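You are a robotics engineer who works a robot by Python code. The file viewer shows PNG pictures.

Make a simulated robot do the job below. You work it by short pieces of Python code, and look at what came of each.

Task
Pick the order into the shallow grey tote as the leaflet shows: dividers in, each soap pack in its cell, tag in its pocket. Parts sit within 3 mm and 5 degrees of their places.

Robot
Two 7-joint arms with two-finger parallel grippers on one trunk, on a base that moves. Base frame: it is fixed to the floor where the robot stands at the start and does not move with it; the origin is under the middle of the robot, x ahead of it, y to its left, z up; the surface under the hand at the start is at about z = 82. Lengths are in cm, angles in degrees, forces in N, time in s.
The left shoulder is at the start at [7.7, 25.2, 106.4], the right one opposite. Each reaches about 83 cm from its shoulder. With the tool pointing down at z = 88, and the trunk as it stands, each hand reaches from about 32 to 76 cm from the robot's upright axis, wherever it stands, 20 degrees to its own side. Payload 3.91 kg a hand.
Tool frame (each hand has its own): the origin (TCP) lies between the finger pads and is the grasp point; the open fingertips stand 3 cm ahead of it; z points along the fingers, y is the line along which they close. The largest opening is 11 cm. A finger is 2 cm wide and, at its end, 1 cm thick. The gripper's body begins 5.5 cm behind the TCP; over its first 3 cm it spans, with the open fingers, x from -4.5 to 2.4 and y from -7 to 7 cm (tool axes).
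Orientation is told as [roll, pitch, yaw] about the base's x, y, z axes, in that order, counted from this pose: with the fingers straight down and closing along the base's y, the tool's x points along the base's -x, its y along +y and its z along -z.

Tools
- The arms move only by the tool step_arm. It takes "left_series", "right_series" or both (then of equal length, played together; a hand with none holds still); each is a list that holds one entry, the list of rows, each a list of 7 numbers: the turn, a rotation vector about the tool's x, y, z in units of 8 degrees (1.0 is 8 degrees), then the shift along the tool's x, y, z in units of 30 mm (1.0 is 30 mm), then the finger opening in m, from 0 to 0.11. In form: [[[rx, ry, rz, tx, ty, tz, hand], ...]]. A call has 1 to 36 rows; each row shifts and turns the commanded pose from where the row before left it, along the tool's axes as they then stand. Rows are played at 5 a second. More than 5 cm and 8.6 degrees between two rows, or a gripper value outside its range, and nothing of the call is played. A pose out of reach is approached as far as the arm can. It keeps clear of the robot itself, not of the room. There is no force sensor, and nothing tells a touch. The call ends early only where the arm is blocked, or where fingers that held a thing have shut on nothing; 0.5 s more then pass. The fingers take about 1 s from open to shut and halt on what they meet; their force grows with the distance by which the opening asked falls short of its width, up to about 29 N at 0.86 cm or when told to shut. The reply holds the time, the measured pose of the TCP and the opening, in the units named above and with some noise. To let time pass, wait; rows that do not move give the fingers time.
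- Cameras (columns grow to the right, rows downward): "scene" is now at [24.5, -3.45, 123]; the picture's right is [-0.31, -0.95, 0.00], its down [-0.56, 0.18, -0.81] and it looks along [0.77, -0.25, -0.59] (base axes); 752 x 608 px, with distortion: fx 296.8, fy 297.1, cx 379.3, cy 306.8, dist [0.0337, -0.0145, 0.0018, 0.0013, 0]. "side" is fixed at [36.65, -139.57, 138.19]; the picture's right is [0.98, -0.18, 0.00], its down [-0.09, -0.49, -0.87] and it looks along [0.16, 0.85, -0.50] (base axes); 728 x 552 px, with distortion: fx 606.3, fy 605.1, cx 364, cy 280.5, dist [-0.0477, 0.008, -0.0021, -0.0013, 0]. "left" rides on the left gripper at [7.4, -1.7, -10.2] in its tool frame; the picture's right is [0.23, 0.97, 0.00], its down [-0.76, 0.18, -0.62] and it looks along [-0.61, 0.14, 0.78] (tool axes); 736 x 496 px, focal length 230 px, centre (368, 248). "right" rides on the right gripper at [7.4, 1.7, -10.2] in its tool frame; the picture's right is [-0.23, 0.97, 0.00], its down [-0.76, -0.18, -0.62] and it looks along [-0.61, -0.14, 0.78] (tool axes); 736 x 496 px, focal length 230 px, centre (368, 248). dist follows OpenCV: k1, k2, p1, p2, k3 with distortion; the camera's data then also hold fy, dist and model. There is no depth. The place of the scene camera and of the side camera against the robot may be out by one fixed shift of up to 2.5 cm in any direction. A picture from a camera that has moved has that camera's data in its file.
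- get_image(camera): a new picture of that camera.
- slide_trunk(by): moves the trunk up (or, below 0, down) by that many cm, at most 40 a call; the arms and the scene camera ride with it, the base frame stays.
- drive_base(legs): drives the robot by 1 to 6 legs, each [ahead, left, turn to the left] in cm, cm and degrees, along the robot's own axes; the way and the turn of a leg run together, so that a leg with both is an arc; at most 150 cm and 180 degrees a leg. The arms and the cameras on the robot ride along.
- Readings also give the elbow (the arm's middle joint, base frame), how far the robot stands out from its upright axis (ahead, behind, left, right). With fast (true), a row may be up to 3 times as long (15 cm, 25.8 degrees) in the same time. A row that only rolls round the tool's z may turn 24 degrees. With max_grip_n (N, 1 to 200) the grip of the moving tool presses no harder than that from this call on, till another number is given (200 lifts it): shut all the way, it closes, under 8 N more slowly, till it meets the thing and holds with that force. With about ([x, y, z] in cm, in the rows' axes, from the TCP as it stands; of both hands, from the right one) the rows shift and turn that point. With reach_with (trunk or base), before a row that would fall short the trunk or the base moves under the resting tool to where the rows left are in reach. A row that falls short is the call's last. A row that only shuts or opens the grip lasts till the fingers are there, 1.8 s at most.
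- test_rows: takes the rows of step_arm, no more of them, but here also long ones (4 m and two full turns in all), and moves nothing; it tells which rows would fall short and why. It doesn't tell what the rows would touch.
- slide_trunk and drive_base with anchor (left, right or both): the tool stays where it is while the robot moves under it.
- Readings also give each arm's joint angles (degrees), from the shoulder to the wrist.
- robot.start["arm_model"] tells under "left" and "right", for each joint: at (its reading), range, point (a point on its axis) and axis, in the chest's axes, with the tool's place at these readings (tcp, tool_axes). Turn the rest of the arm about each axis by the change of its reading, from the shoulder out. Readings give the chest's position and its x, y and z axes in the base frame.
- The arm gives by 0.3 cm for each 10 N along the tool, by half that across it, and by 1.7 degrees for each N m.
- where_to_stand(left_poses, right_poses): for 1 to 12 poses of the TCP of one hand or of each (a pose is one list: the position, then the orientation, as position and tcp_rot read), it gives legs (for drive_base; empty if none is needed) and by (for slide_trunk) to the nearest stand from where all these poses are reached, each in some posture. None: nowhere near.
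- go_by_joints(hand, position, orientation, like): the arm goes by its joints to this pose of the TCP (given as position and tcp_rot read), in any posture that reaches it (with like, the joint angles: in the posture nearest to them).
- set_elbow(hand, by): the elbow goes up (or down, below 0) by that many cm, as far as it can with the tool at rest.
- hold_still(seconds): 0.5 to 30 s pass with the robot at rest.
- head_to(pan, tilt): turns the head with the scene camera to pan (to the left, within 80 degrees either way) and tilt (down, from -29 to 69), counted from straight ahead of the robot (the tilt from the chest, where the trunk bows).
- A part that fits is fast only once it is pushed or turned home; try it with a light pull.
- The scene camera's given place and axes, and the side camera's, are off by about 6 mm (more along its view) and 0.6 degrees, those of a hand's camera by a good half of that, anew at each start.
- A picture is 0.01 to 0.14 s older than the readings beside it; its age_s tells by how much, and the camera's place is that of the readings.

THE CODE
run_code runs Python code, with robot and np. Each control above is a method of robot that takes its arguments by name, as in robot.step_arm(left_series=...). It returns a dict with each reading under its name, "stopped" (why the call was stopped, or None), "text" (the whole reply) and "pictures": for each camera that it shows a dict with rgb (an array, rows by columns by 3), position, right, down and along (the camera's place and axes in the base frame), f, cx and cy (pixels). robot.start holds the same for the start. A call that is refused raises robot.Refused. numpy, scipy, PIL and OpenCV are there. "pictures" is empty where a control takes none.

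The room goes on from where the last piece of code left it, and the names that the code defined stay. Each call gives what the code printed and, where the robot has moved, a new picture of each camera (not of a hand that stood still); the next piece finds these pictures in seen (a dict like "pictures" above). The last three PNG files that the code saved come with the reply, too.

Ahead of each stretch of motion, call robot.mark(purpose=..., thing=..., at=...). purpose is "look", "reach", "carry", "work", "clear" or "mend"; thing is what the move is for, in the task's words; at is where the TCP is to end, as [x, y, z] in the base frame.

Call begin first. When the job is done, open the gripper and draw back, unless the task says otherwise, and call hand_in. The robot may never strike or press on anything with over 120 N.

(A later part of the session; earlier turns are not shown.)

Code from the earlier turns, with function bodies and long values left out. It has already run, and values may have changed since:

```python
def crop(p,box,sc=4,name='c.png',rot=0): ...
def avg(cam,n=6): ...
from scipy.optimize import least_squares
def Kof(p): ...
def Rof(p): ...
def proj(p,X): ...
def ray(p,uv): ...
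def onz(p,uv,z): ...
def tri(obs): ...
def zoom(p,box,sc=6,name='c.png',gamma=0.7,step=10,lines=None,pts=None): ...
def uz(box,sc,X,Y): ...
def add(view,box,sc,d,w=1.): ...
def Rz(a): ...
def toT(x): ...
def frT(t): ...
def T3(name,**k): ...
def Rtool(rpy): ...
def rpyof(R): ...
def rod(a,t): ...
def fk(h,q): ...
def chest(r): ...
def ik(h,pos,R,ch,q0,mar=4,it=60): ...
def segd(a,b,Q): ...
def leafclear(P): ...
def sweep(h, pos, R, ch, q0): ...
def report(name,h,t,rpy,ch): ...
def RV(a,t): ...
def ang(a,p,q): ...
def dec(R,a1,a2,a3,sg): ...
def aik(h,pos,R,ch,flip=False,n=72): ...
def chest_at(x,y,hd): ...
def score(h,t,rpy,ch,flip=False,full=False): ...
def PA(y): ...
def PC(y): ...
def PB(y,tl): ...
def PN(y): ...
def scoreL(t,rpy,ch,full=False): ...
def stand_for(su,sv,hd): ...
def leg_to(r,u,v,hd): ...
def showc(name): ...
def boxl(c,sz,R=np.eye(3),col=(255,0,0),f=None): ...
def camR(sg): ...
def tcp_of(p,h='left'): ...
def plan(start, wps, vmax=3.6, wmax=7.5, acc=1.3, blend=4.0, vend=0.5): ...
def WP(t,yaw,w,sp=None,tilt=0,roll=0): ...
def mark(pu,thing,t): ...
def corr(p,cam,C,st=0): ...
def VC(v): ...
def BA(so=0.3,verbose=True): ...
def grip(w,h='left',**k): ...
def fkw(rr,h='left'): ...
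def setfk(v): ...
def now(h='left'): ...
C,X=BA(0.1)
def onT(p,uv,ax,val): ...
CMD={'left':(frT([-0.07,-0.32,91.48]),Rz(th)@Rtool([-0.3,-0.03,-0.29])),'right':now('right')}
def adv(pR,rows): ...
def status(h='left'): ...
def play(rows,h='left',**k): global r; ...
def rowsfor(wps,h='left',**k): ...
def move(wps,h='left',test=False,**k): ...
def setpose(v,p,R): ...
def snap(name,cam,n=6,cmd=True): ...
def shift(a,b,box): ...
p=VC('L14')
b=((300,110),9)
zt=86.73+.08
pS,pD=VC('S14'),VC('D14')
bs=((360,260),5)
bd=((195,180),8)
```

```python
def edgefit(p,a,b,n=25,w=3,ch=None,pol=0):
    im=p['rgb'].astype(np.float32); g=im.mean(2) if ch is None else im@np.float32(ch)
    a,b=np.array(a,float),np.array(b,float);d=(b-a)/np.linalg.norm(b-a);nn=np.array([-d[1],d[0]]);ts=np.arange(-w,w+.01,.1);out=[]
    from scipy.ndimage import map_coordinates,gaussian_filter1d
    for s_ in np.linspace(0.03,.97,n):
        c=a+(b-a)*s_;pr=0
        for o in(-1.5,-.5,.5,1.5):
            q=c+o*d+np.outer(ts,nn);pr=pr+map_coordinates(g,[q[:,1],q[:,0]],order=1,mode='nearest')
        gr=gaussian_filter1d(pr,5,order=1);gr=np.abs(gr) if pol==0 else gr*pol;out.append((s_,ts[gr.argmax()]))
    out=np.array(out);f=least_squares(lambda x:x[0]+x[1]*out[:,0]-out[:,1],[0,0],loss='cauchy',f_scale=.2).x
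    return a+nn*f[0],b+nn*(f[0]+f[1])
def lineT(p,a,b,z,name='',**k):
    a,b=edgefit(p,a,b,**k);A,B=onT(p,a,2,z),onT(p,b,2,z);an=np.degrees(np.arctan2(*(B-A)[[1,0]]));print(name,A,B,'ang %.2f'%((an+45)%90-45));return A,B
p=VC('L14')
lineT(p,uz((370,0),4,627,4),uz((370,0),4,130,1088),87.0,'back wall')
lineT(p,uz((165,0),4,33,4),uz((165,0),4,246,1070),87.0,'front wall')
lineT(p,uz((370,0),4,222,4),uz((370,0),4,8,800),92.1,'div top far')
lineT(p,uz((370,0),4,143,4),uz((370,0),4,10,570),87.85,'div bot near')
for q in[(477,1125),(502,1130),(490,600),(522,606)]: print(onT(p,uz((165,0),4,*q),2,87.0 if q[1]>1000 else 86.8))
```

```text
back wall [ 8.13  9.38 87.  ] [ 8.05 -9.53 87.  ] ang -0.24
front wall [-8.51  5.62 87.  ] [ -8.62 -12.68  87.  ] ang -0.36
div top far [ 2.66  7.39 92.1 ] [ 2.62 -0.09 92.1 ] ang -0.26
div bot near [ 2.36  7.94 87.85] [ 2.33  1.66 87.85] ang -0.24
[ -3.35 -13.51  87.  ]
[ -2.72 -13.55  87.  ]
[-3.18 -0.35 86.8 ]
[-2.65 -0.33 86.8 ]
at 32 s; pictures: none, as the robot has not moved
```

```python
def dz(h='left'): return now(h)[0][2]-CMD[h][0][2]
def lower(u,v,yaw,zs,w=0,lim=.17,sp=.6,tilt=0):
    for z in zs:
        move([WP([u,v,z],yaw,w,sp,tilt=tilt)])
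        if dz()>lim: print('resistance at',z);return False
    return True
mark('work','long divider',[2.45,-2.37,87.7])
lower(2.45,-2.37,-90.25,[91.4,89.2,87.45])
snap('L15','left',cmd=False);snap('S15','scene');snap('D15','side')
zoom(VC('L15'),(300,110,440,230),7,'a.png',gamma=.5)
zoom(VC('D15'),(195,180,335,300),7,'b.png',gamma=.6)
zoom(VC('S15'),(360,260,600,400),5,'c.png',gamma=.55)
```

```text
t 33.1 stop None fk [ 2.53 -2.23 91.27] [  0.14   0.21 -90.12] fk-cmd [ 0.08  0.14 -0.13] [ 0.21 -0.14  0.13] read-cmd [ 0.02  0.14 -0.08] w 0.18 q [127.6, -5.2, -91.3, 63.5, 95.5, -91.0, -16.0] elb [ -9.  26. 109.] chest [-3.02, -16.38, 107.51]
t 34.3 stop None fk [ 2.52 -2.32 89.14] [  0.17   0.11 -90.16] fk-cmd [ 0.07  0.05 -0.06] [ 0.11 -0.17  0.09] read-cmd [ 0.09  0.07 -0.06] w 0.18 q [125.5, -5.2, -92.1, 63.8, 93.9, -89.4, -15.8] elb [ -9.  26. 108.] chest [-3.02, -16.37, 107.51]
t 35.2 stop None fk [ 2.36 -2.3  87.83] [  0.43   0.24 -90.27] fk-cmd [-0.09  0.07  0.38] [ 0.23 -0.43 -0.02] read-cmd [0.06 0.03 0.48] w 0.18 q [124.1, -5.1, -92.7, 64.2, 92.6, -88.4, -15.6] elb [ -9.  26. 107.] chest [-3.18, -16.35, 107.62]
resistance at 87.45
at 35 s; pictures: scene, left, side, a.png, b.png, c.png
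```

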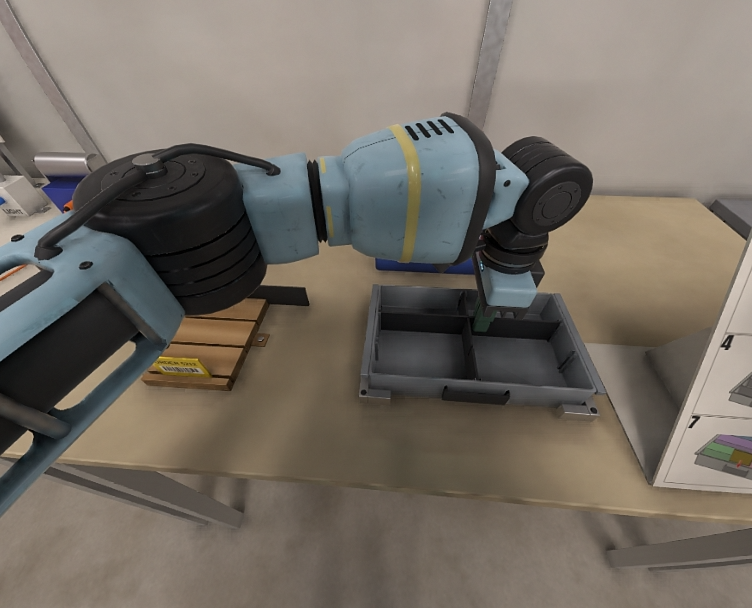

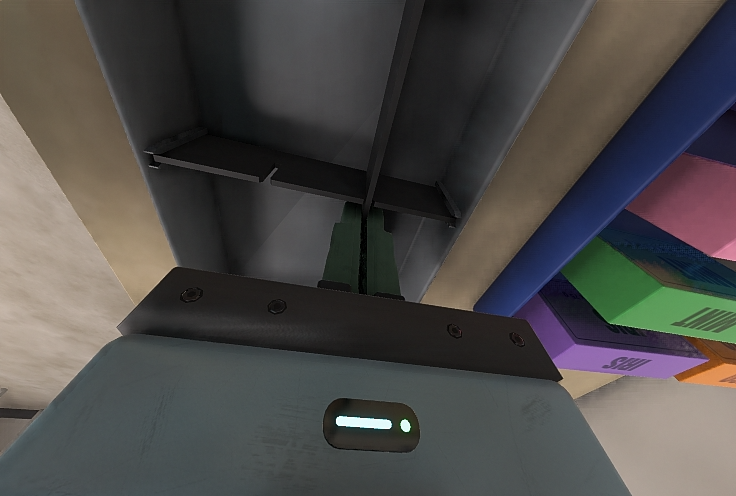

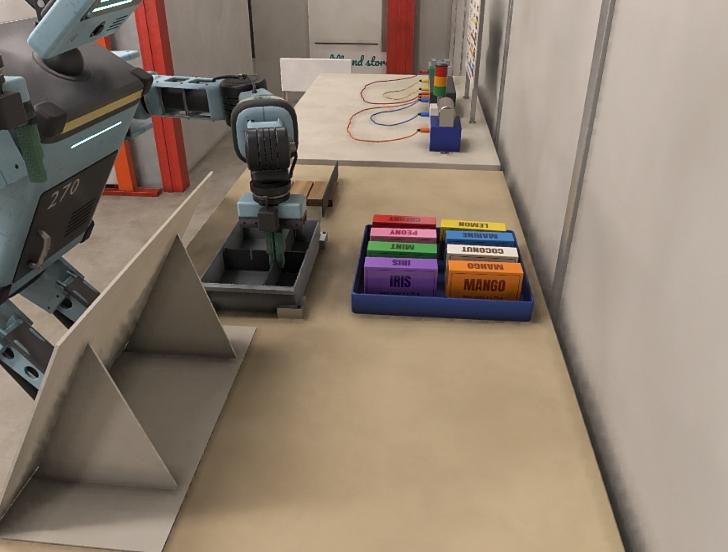

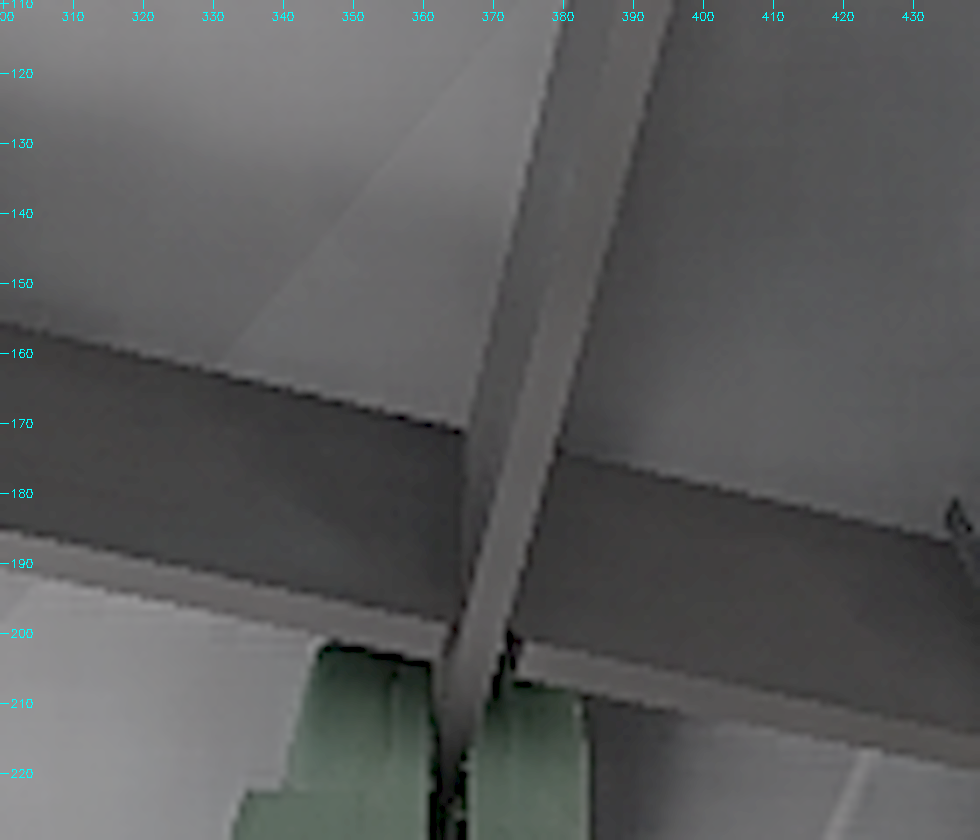

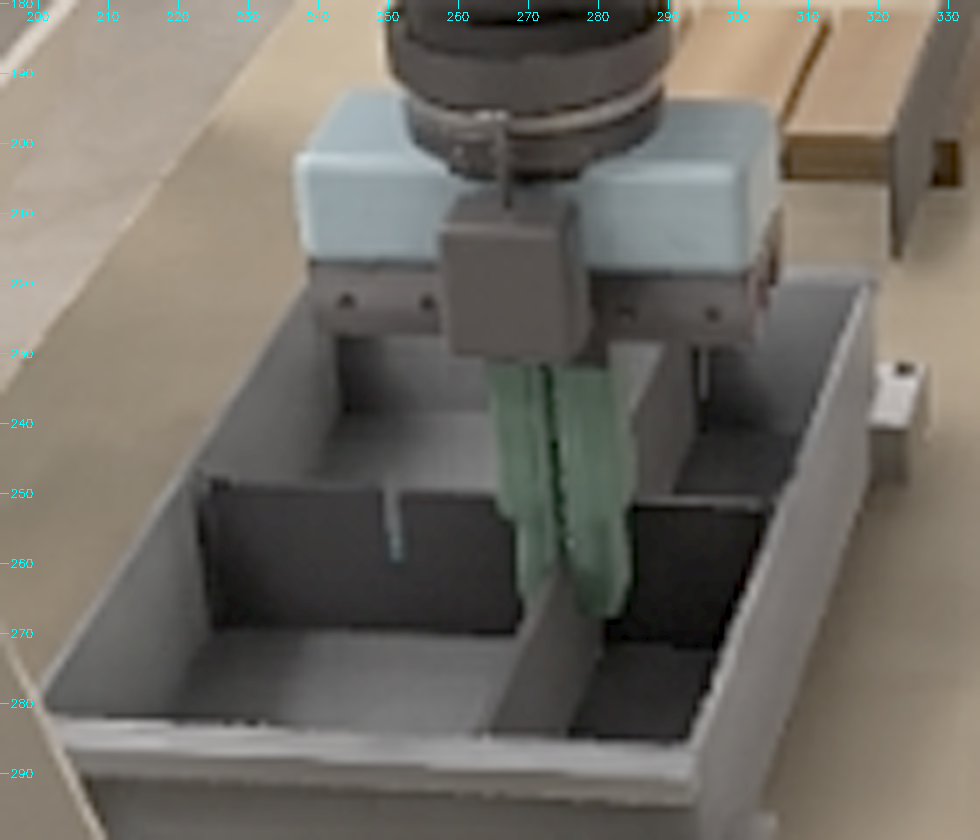

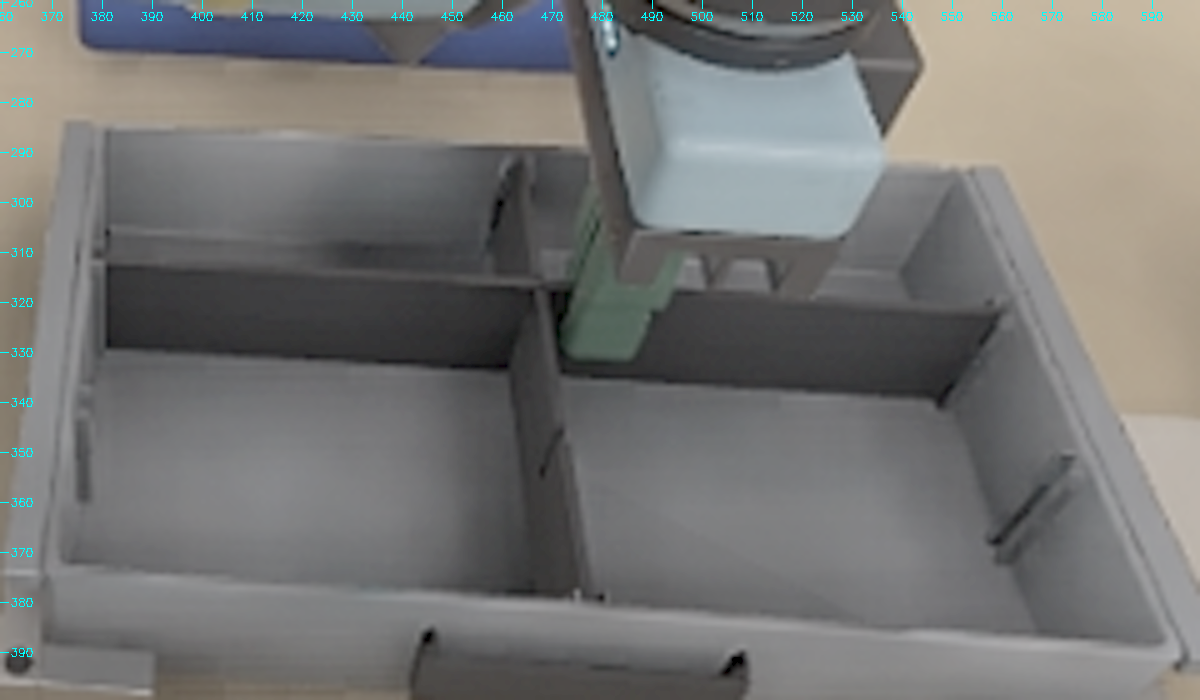

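```python
mark('clear','long divider',[2.45,-2.37,92])
play(rowsfor([WP([2.45,-2.37,87.8],-90.25,0,.5)])+[[0,0,0,0,0,0,.02]])
mark('reach','second long divider',[6.8,36.6,87.85])
move([WP([2.45,-2.37,93],-90.25,2.0),WP([6.8,36.6,93],-89.95,2.4),WP([6.8,36.6,91.0],-89.95,2.4)],blend=2.5)
snap('L16','left');snap('S16','scene');snap('D16','side')
allp=np.array(list(X.values()))
zoom(VC('L16'),(240,0,480,295),4,'a.png',pts=allp,gamma=.55)
zoom(VC('D16'),(195,200,335,325),7,'b.png',gamma=.6)
zoom(VC('S16'),(350,270,615,430),5,'c.png',pts=allp)
```

```text
t 35.9 stop None fk [ 2.51 -2.28 87.59] [  0.16   0.2  -90.17] fk-cmd [ 0.06  0.09 -0.21] [ 0.2  -0.16  0.08] read-cmd [ 0.08  0.14 -0.13] w 1.97 q [124.0, -5.2, -92.6, 63.9, 92.7, -88.5, -15.7] elb [ -9.  26. 107.] chest [-3.01, -16.35, 107.44]
t 39.4 stop None fk [ 6.72 36.86 91.11] [  0.29   0.4  -89.64] fk-cmd [-0.08  0.26  0.11] [ 0.4  -0.29  0.31] read-cmd [0.09 0.15 0.09] w 2.28 q [128.3, 52.1, -92.1, 95.1, 93.5, -92.5, -41.2] elb [-16.  58. 109.] chest [-3.07, -16.31, 107.37]
at 39 s; pictures: scene, left, side, a.png, b.png, c.png
```

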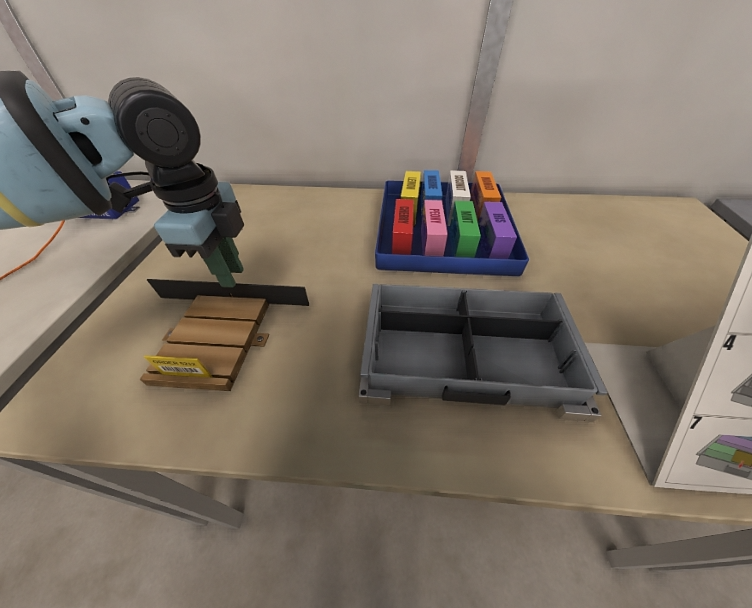

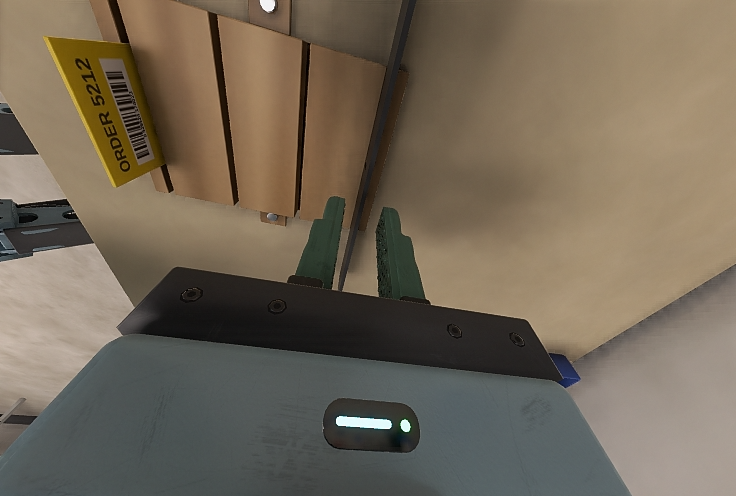

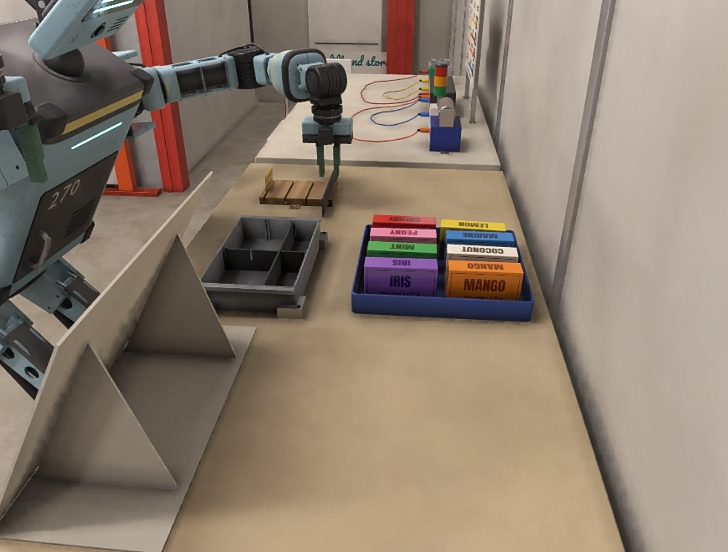

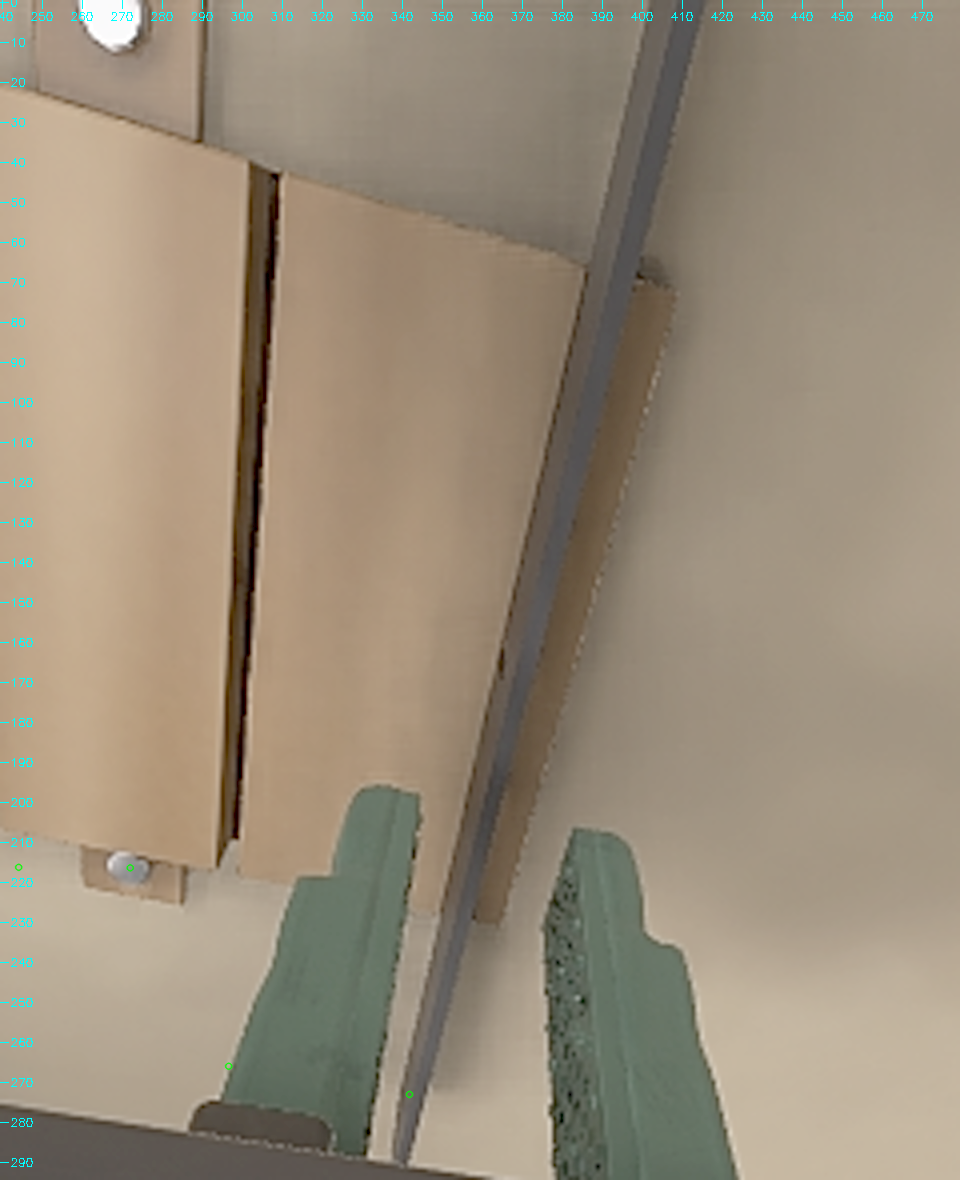

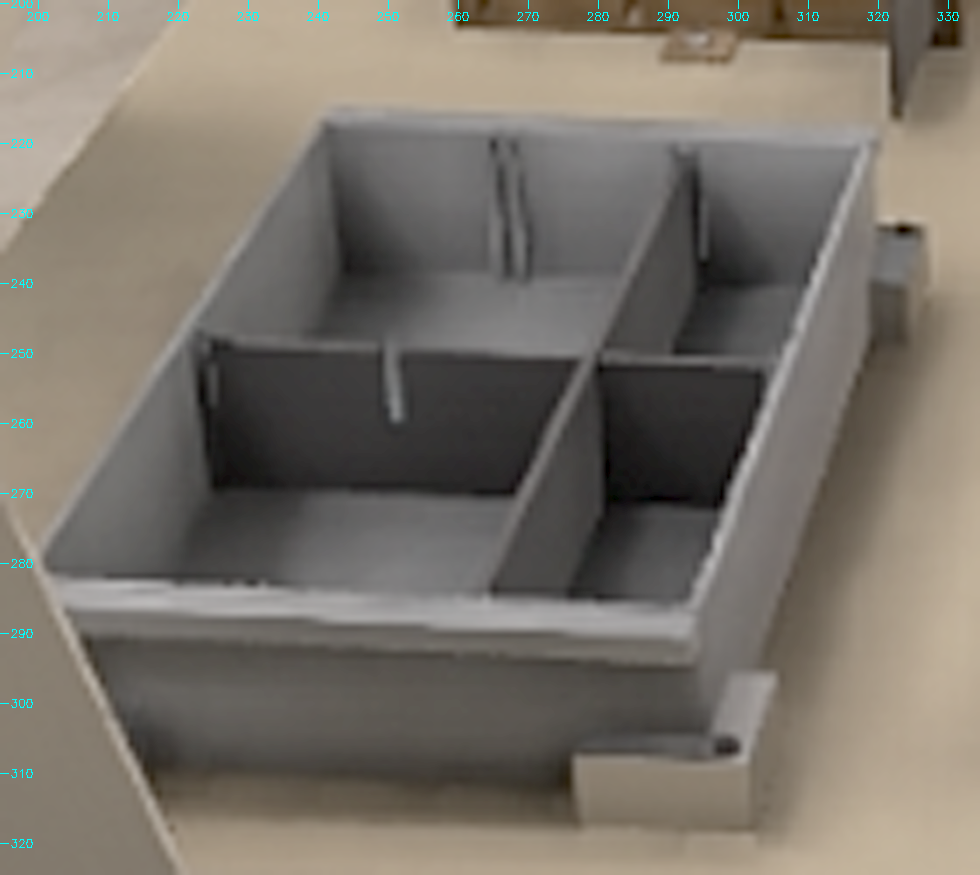

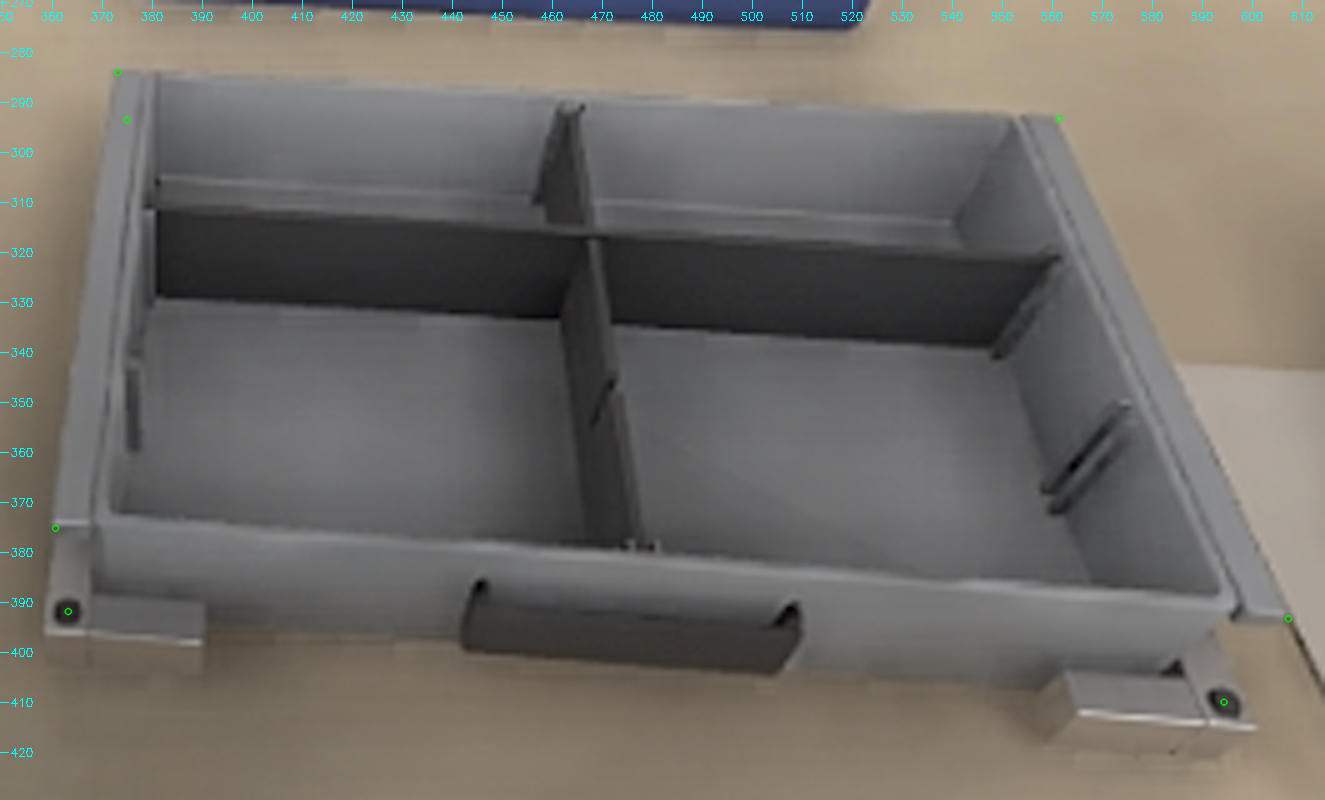

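```python
p=VC('L16');q=[onT(p,uz((240,0),4,*q),2,86.82) for q in[(683,30),(543,600),(407,1140)]];print(q)
ug=float(np.mean([a[0] for a in q]));assert abs(ug-6.78)<.2
play(rowsfor([WP([ug,36.6,87.85],-90.0,2.0)])+[[0,0,0,0,0,0,0.0]])
mark('carry','second long divider',[-2.95,-2.37,87.7])
move([WP([ug,36.6,90],-90,0,1.5),WP([ug,36.6,95.5],-90,0),WP([-2.95,-2.37,95.5],-90.25,0),WP([-2.95,-2.37,93.1],-90.25,0,1.0)],blend=[1,1.5,1.5])
snap('L17','left');snap('S17','scene');snap('D17','side')
zoom(VC('L17'),(270,110,520,230),5,'a.png',gamma=.5)
zoom(VC('D17'),(195,180,335,300),8,'b.png',gamma=.6)
zoom(VC('S17'),(360,280,620,400),5,'c.png',gamma=.55)
```

```text
[array([ 6.85, 46.58, 86.82]), array([ 6.83, 40.51, 86.82]), array([ 6.71, 28.35, 86.82])]
t 40.8 stop None fk [ 6.71 36.79 87.86] [  0.14   0.35 -89.7 ] fk-cmd [-0.09  0.19  0.01] [ 0.35 -0.14  0.3 ] read-cmd [ 0.04  0.08 -0.07] w 0.18 q [124.8, 52.2, -92.7, 95.4, 91.2, -89.4, -41.1] elb [-16.  58. 107.] chest [-3.07, -16.32, 107.37]
t 45.0 stop None fk [-2.82 -2.27 93.03] [  0.26   0.05 -90.15] fk-cmd [ 0.13  0.1  -0.07] [ 0.05 -0.26  0.1 ] read-cmd [ 0.22  0.09 -0.19] w 0.18 q [130.1, -2.4, -90.7, 77.2, 97.8, -90.8, -5.1] elb [ -9.  28. 111.] chest [-2.97, -16.36, 107.66]
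at 45 s; pictures: scene, left, side, a.png, b.png, c.png
```

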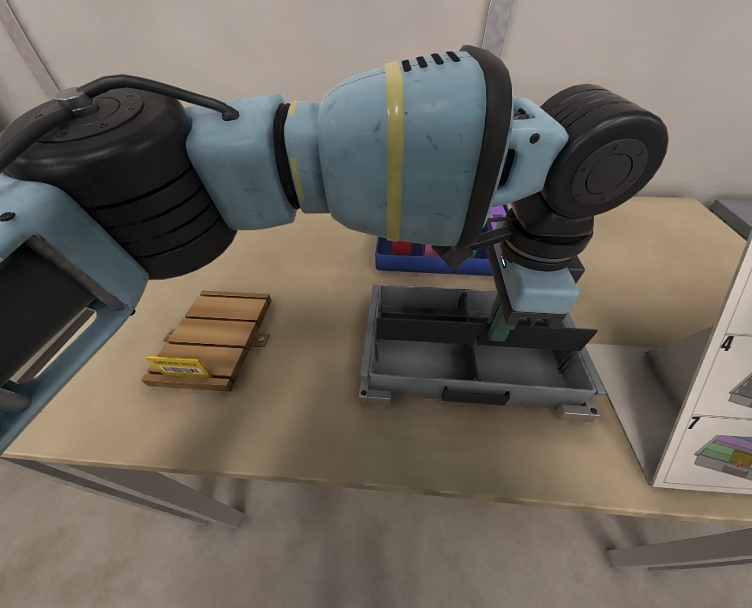

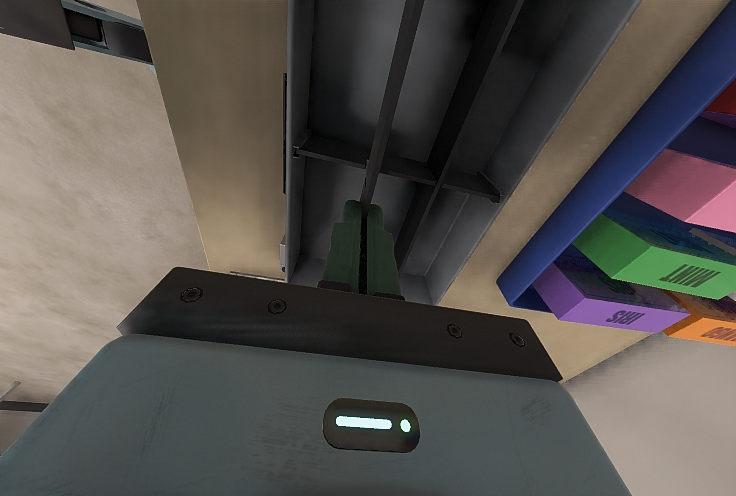

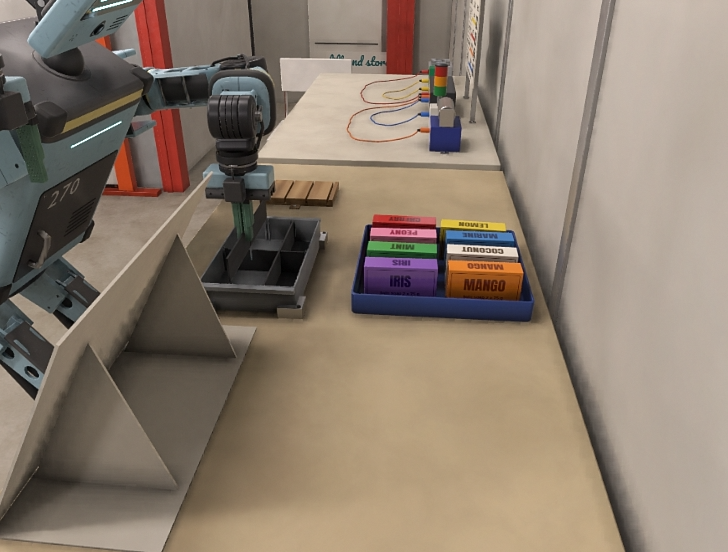

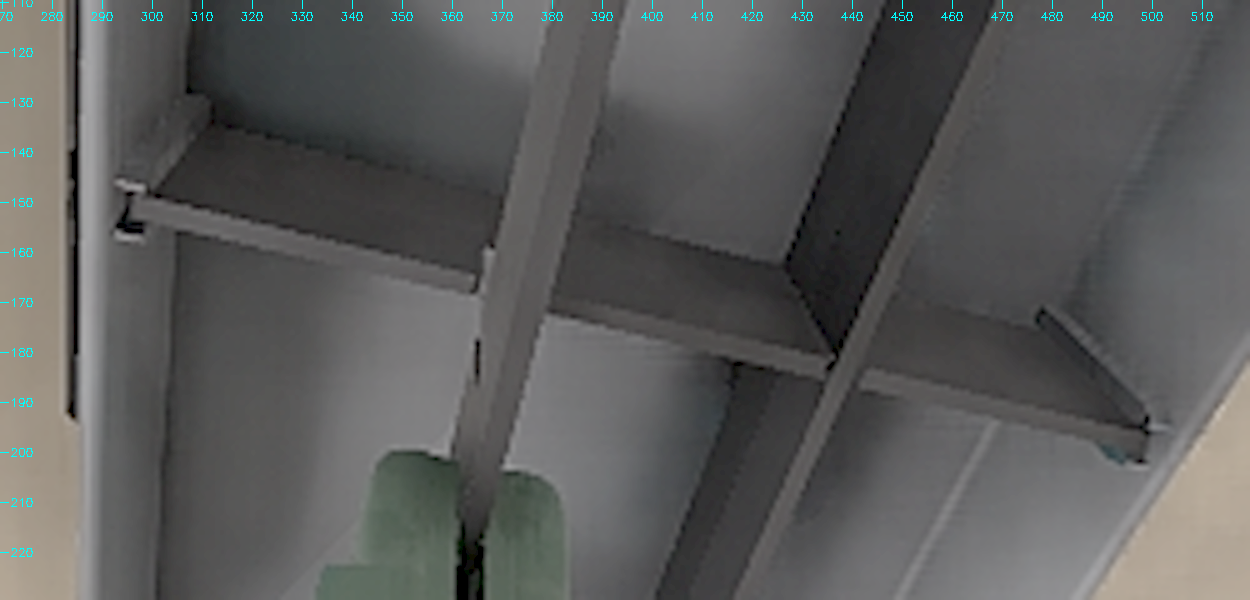

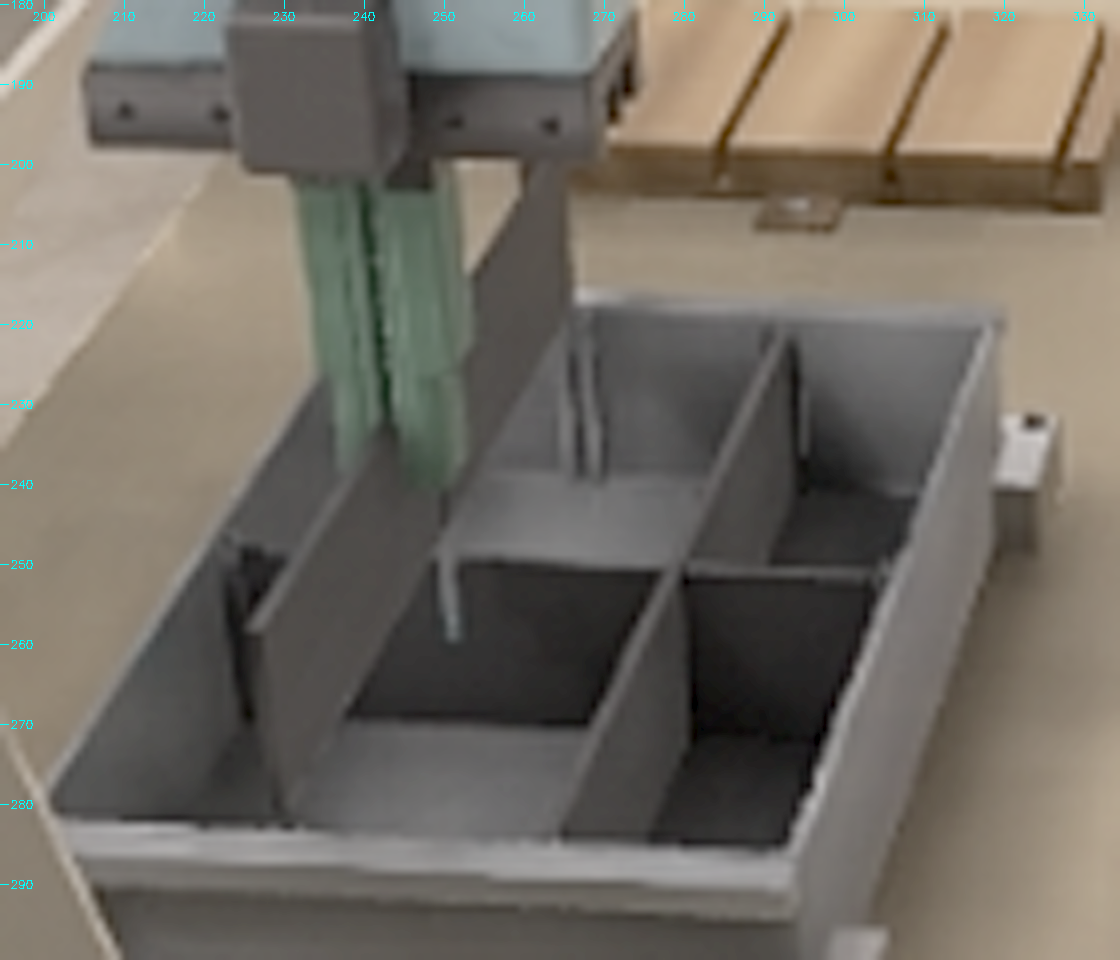

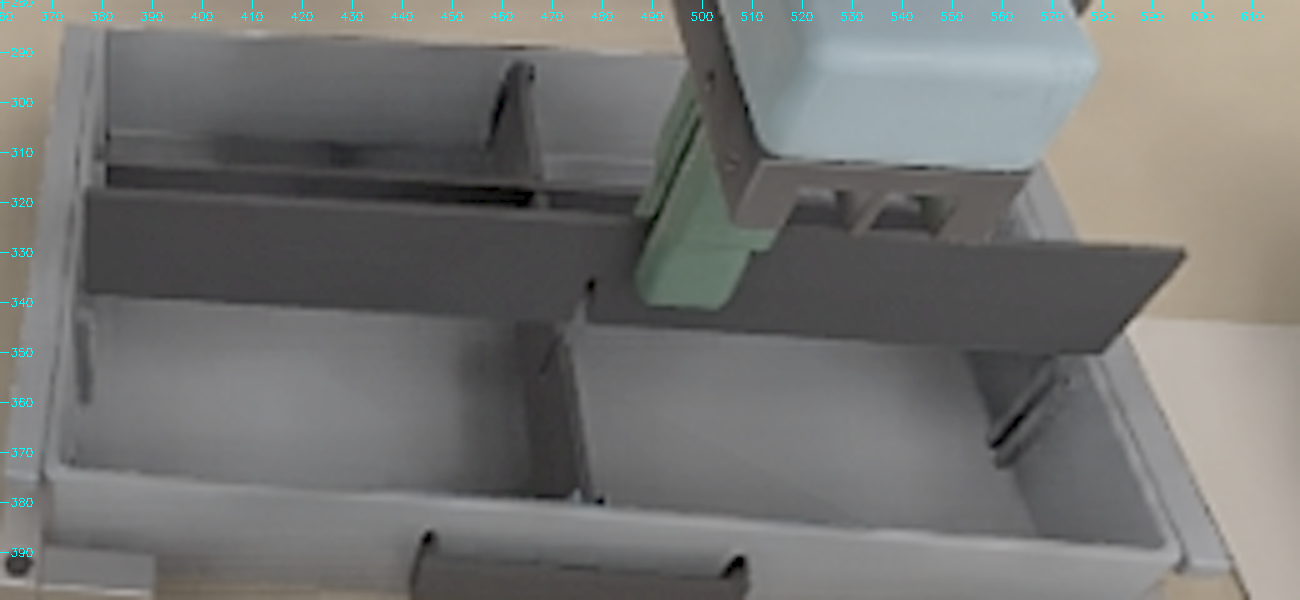

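```python
p=VC('L17');b=((270,110),5)
for n,q,z in[('short top end',(477,283),zt),('short top',(150,207),zt),('short top',(1120,437),zt),('long1 top',(848,370),zt),('long notch bot',(479,338),93.1-5.25)]: print(n,onT(p,uz(*b,*q),2,z))
lineT(p,(641,1),(442,298),87.0,'back wall')
lineT(p,(287,1),(285.5,70),87.0,'front wall')
lineT(p,uz((370,0),4,222,4),uz((370,0),4,8,800),92.1,'div top far')
lineT(p,uz((370,0),4,143,4),uz((370,0),4,10,570),87.85,'div bot near')
zoom(VC('L17'),(300,110,440,230),9,'a.png',gamma=.5)
zoom(VC('L17'),(265,55,315,205),7,'b.png',gamma=.5)
```

```text
short top end [-3.16 -0.28 86.81]
short top [-7.74 -0.26 86.81]
short top [ 7.08 -0.41 86.81]
long1 top [ 2.53 -0.33 86.81]
long notch bot [-3.03 -0.66 87.85]
back wall [ 8.17 10.56 87.  ] [  8.08 -12.41  87.  ] ang -0.21
front wall [-8.57  6.79 87.  ] [-8.6   4.05 87.  ] ang -0.58
div top far [-2.76  7.36 92.1 ] [-2.79 -0.11 92.1 ] ang -0.23
div bot near [-3.05  7.92 87.85] [-3.08  1.64 87.85] ang -0.30
at 45 s; pictures: a.png, b.png
```

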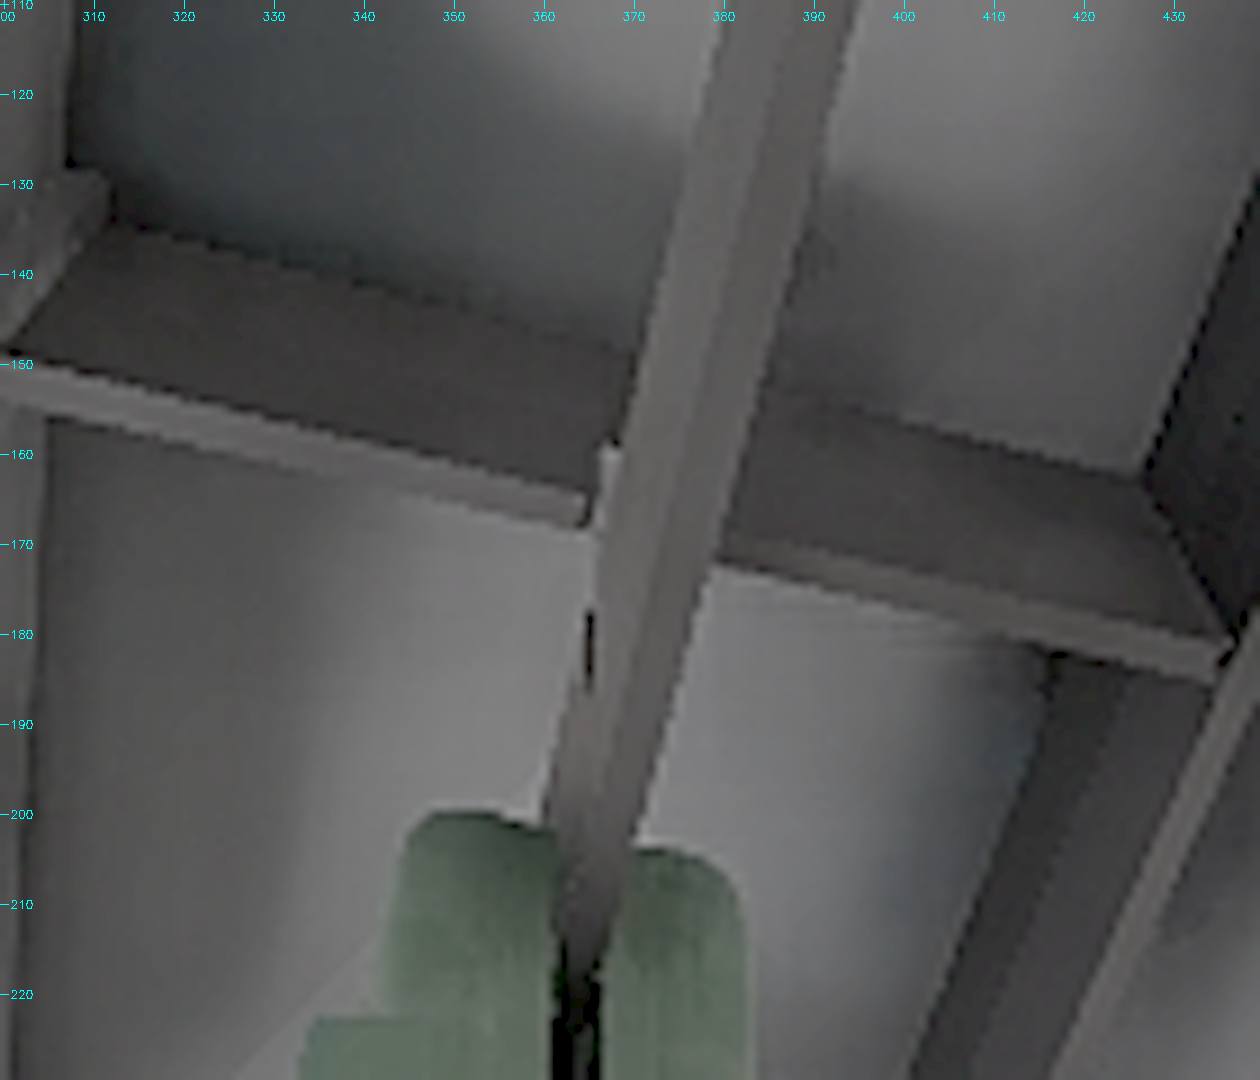

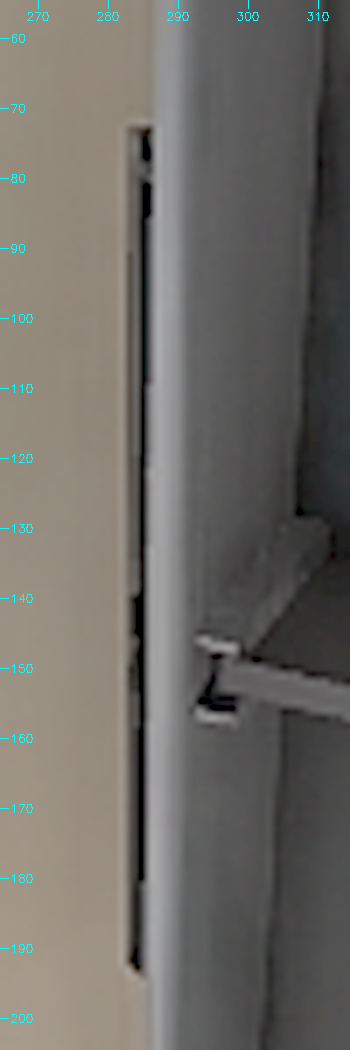

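```python
mark('work','second long divider',[-2.91,-2.27,87.7])
move([WP([-2.91,-2.27,92.8],-90.27,0,.5),WP([-2.91,-2.27,91.4],-90.27,0,.6)],blend=.2)
if dz()<.17: lower(-2.91,-2.27,-90.27,[89.2,87.45])
snap('L18','left',cmd=False);snap('S18','scene');snap('D18','side')
zoom(VC('L18'),(240,110,560,270),4,'a.png',gamma=.5)
zoom(VC('D18'),(195,180,335,300),7,'b.png',gamma=.6)
zoom(VC('S18'),(360,280,620,410),5,'c.png',gamma=.55)
```

```text
t 46.1 stop None fk [-2.78 -2.13 91.29] [  0.18   0.05 -90.13] fk-cmd [ 0.13  0.14 -0.11] [ 0.05 -0.18  0.14] read-cmd [ 0.05  0.16 -0.23] w 0.18 q [128.4, -2.1, -91.6, 77.8, 96.4, -89.6, -4.9] elb [ -8.  28. 110.] chest [-2.98, -16.35, 107.67]
t 47.2 stop None fk [-2.84 -2.09 89.15] [  0.24   0.13 -90.26] fk-cmd [ 0.07  0.18 -0.05] [ 0.12 -0.24  0.01] read-cmd [ 0.03  0.15 -0.05] w 0.18 q [126.4, -2.0, -92.8, 78.4, 94.6, -88.1, -4.6] elb [ -8.  29. 109.] chest [-2.97, -16.36, 107.67]
t 48.1 stop None fk [-2.71 -2.1  87.86] [  0.25   0.37 -90.12] fk-cmd [0.2  0.17 0.41] [ 0.37 -0.25  0.15] read-cmd [0.02 0.14 0.35] w 0.18 q [126.3, -2.3, -94.7, 77.9, 94.9, -86.5, -4.8] elb [ -8.  28. 109.] chest [-3.0, -16.35, 107.51]
resistance at 87.45
at 48 s; pictures: scene, left, side, a.png, b.png, c.png
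```

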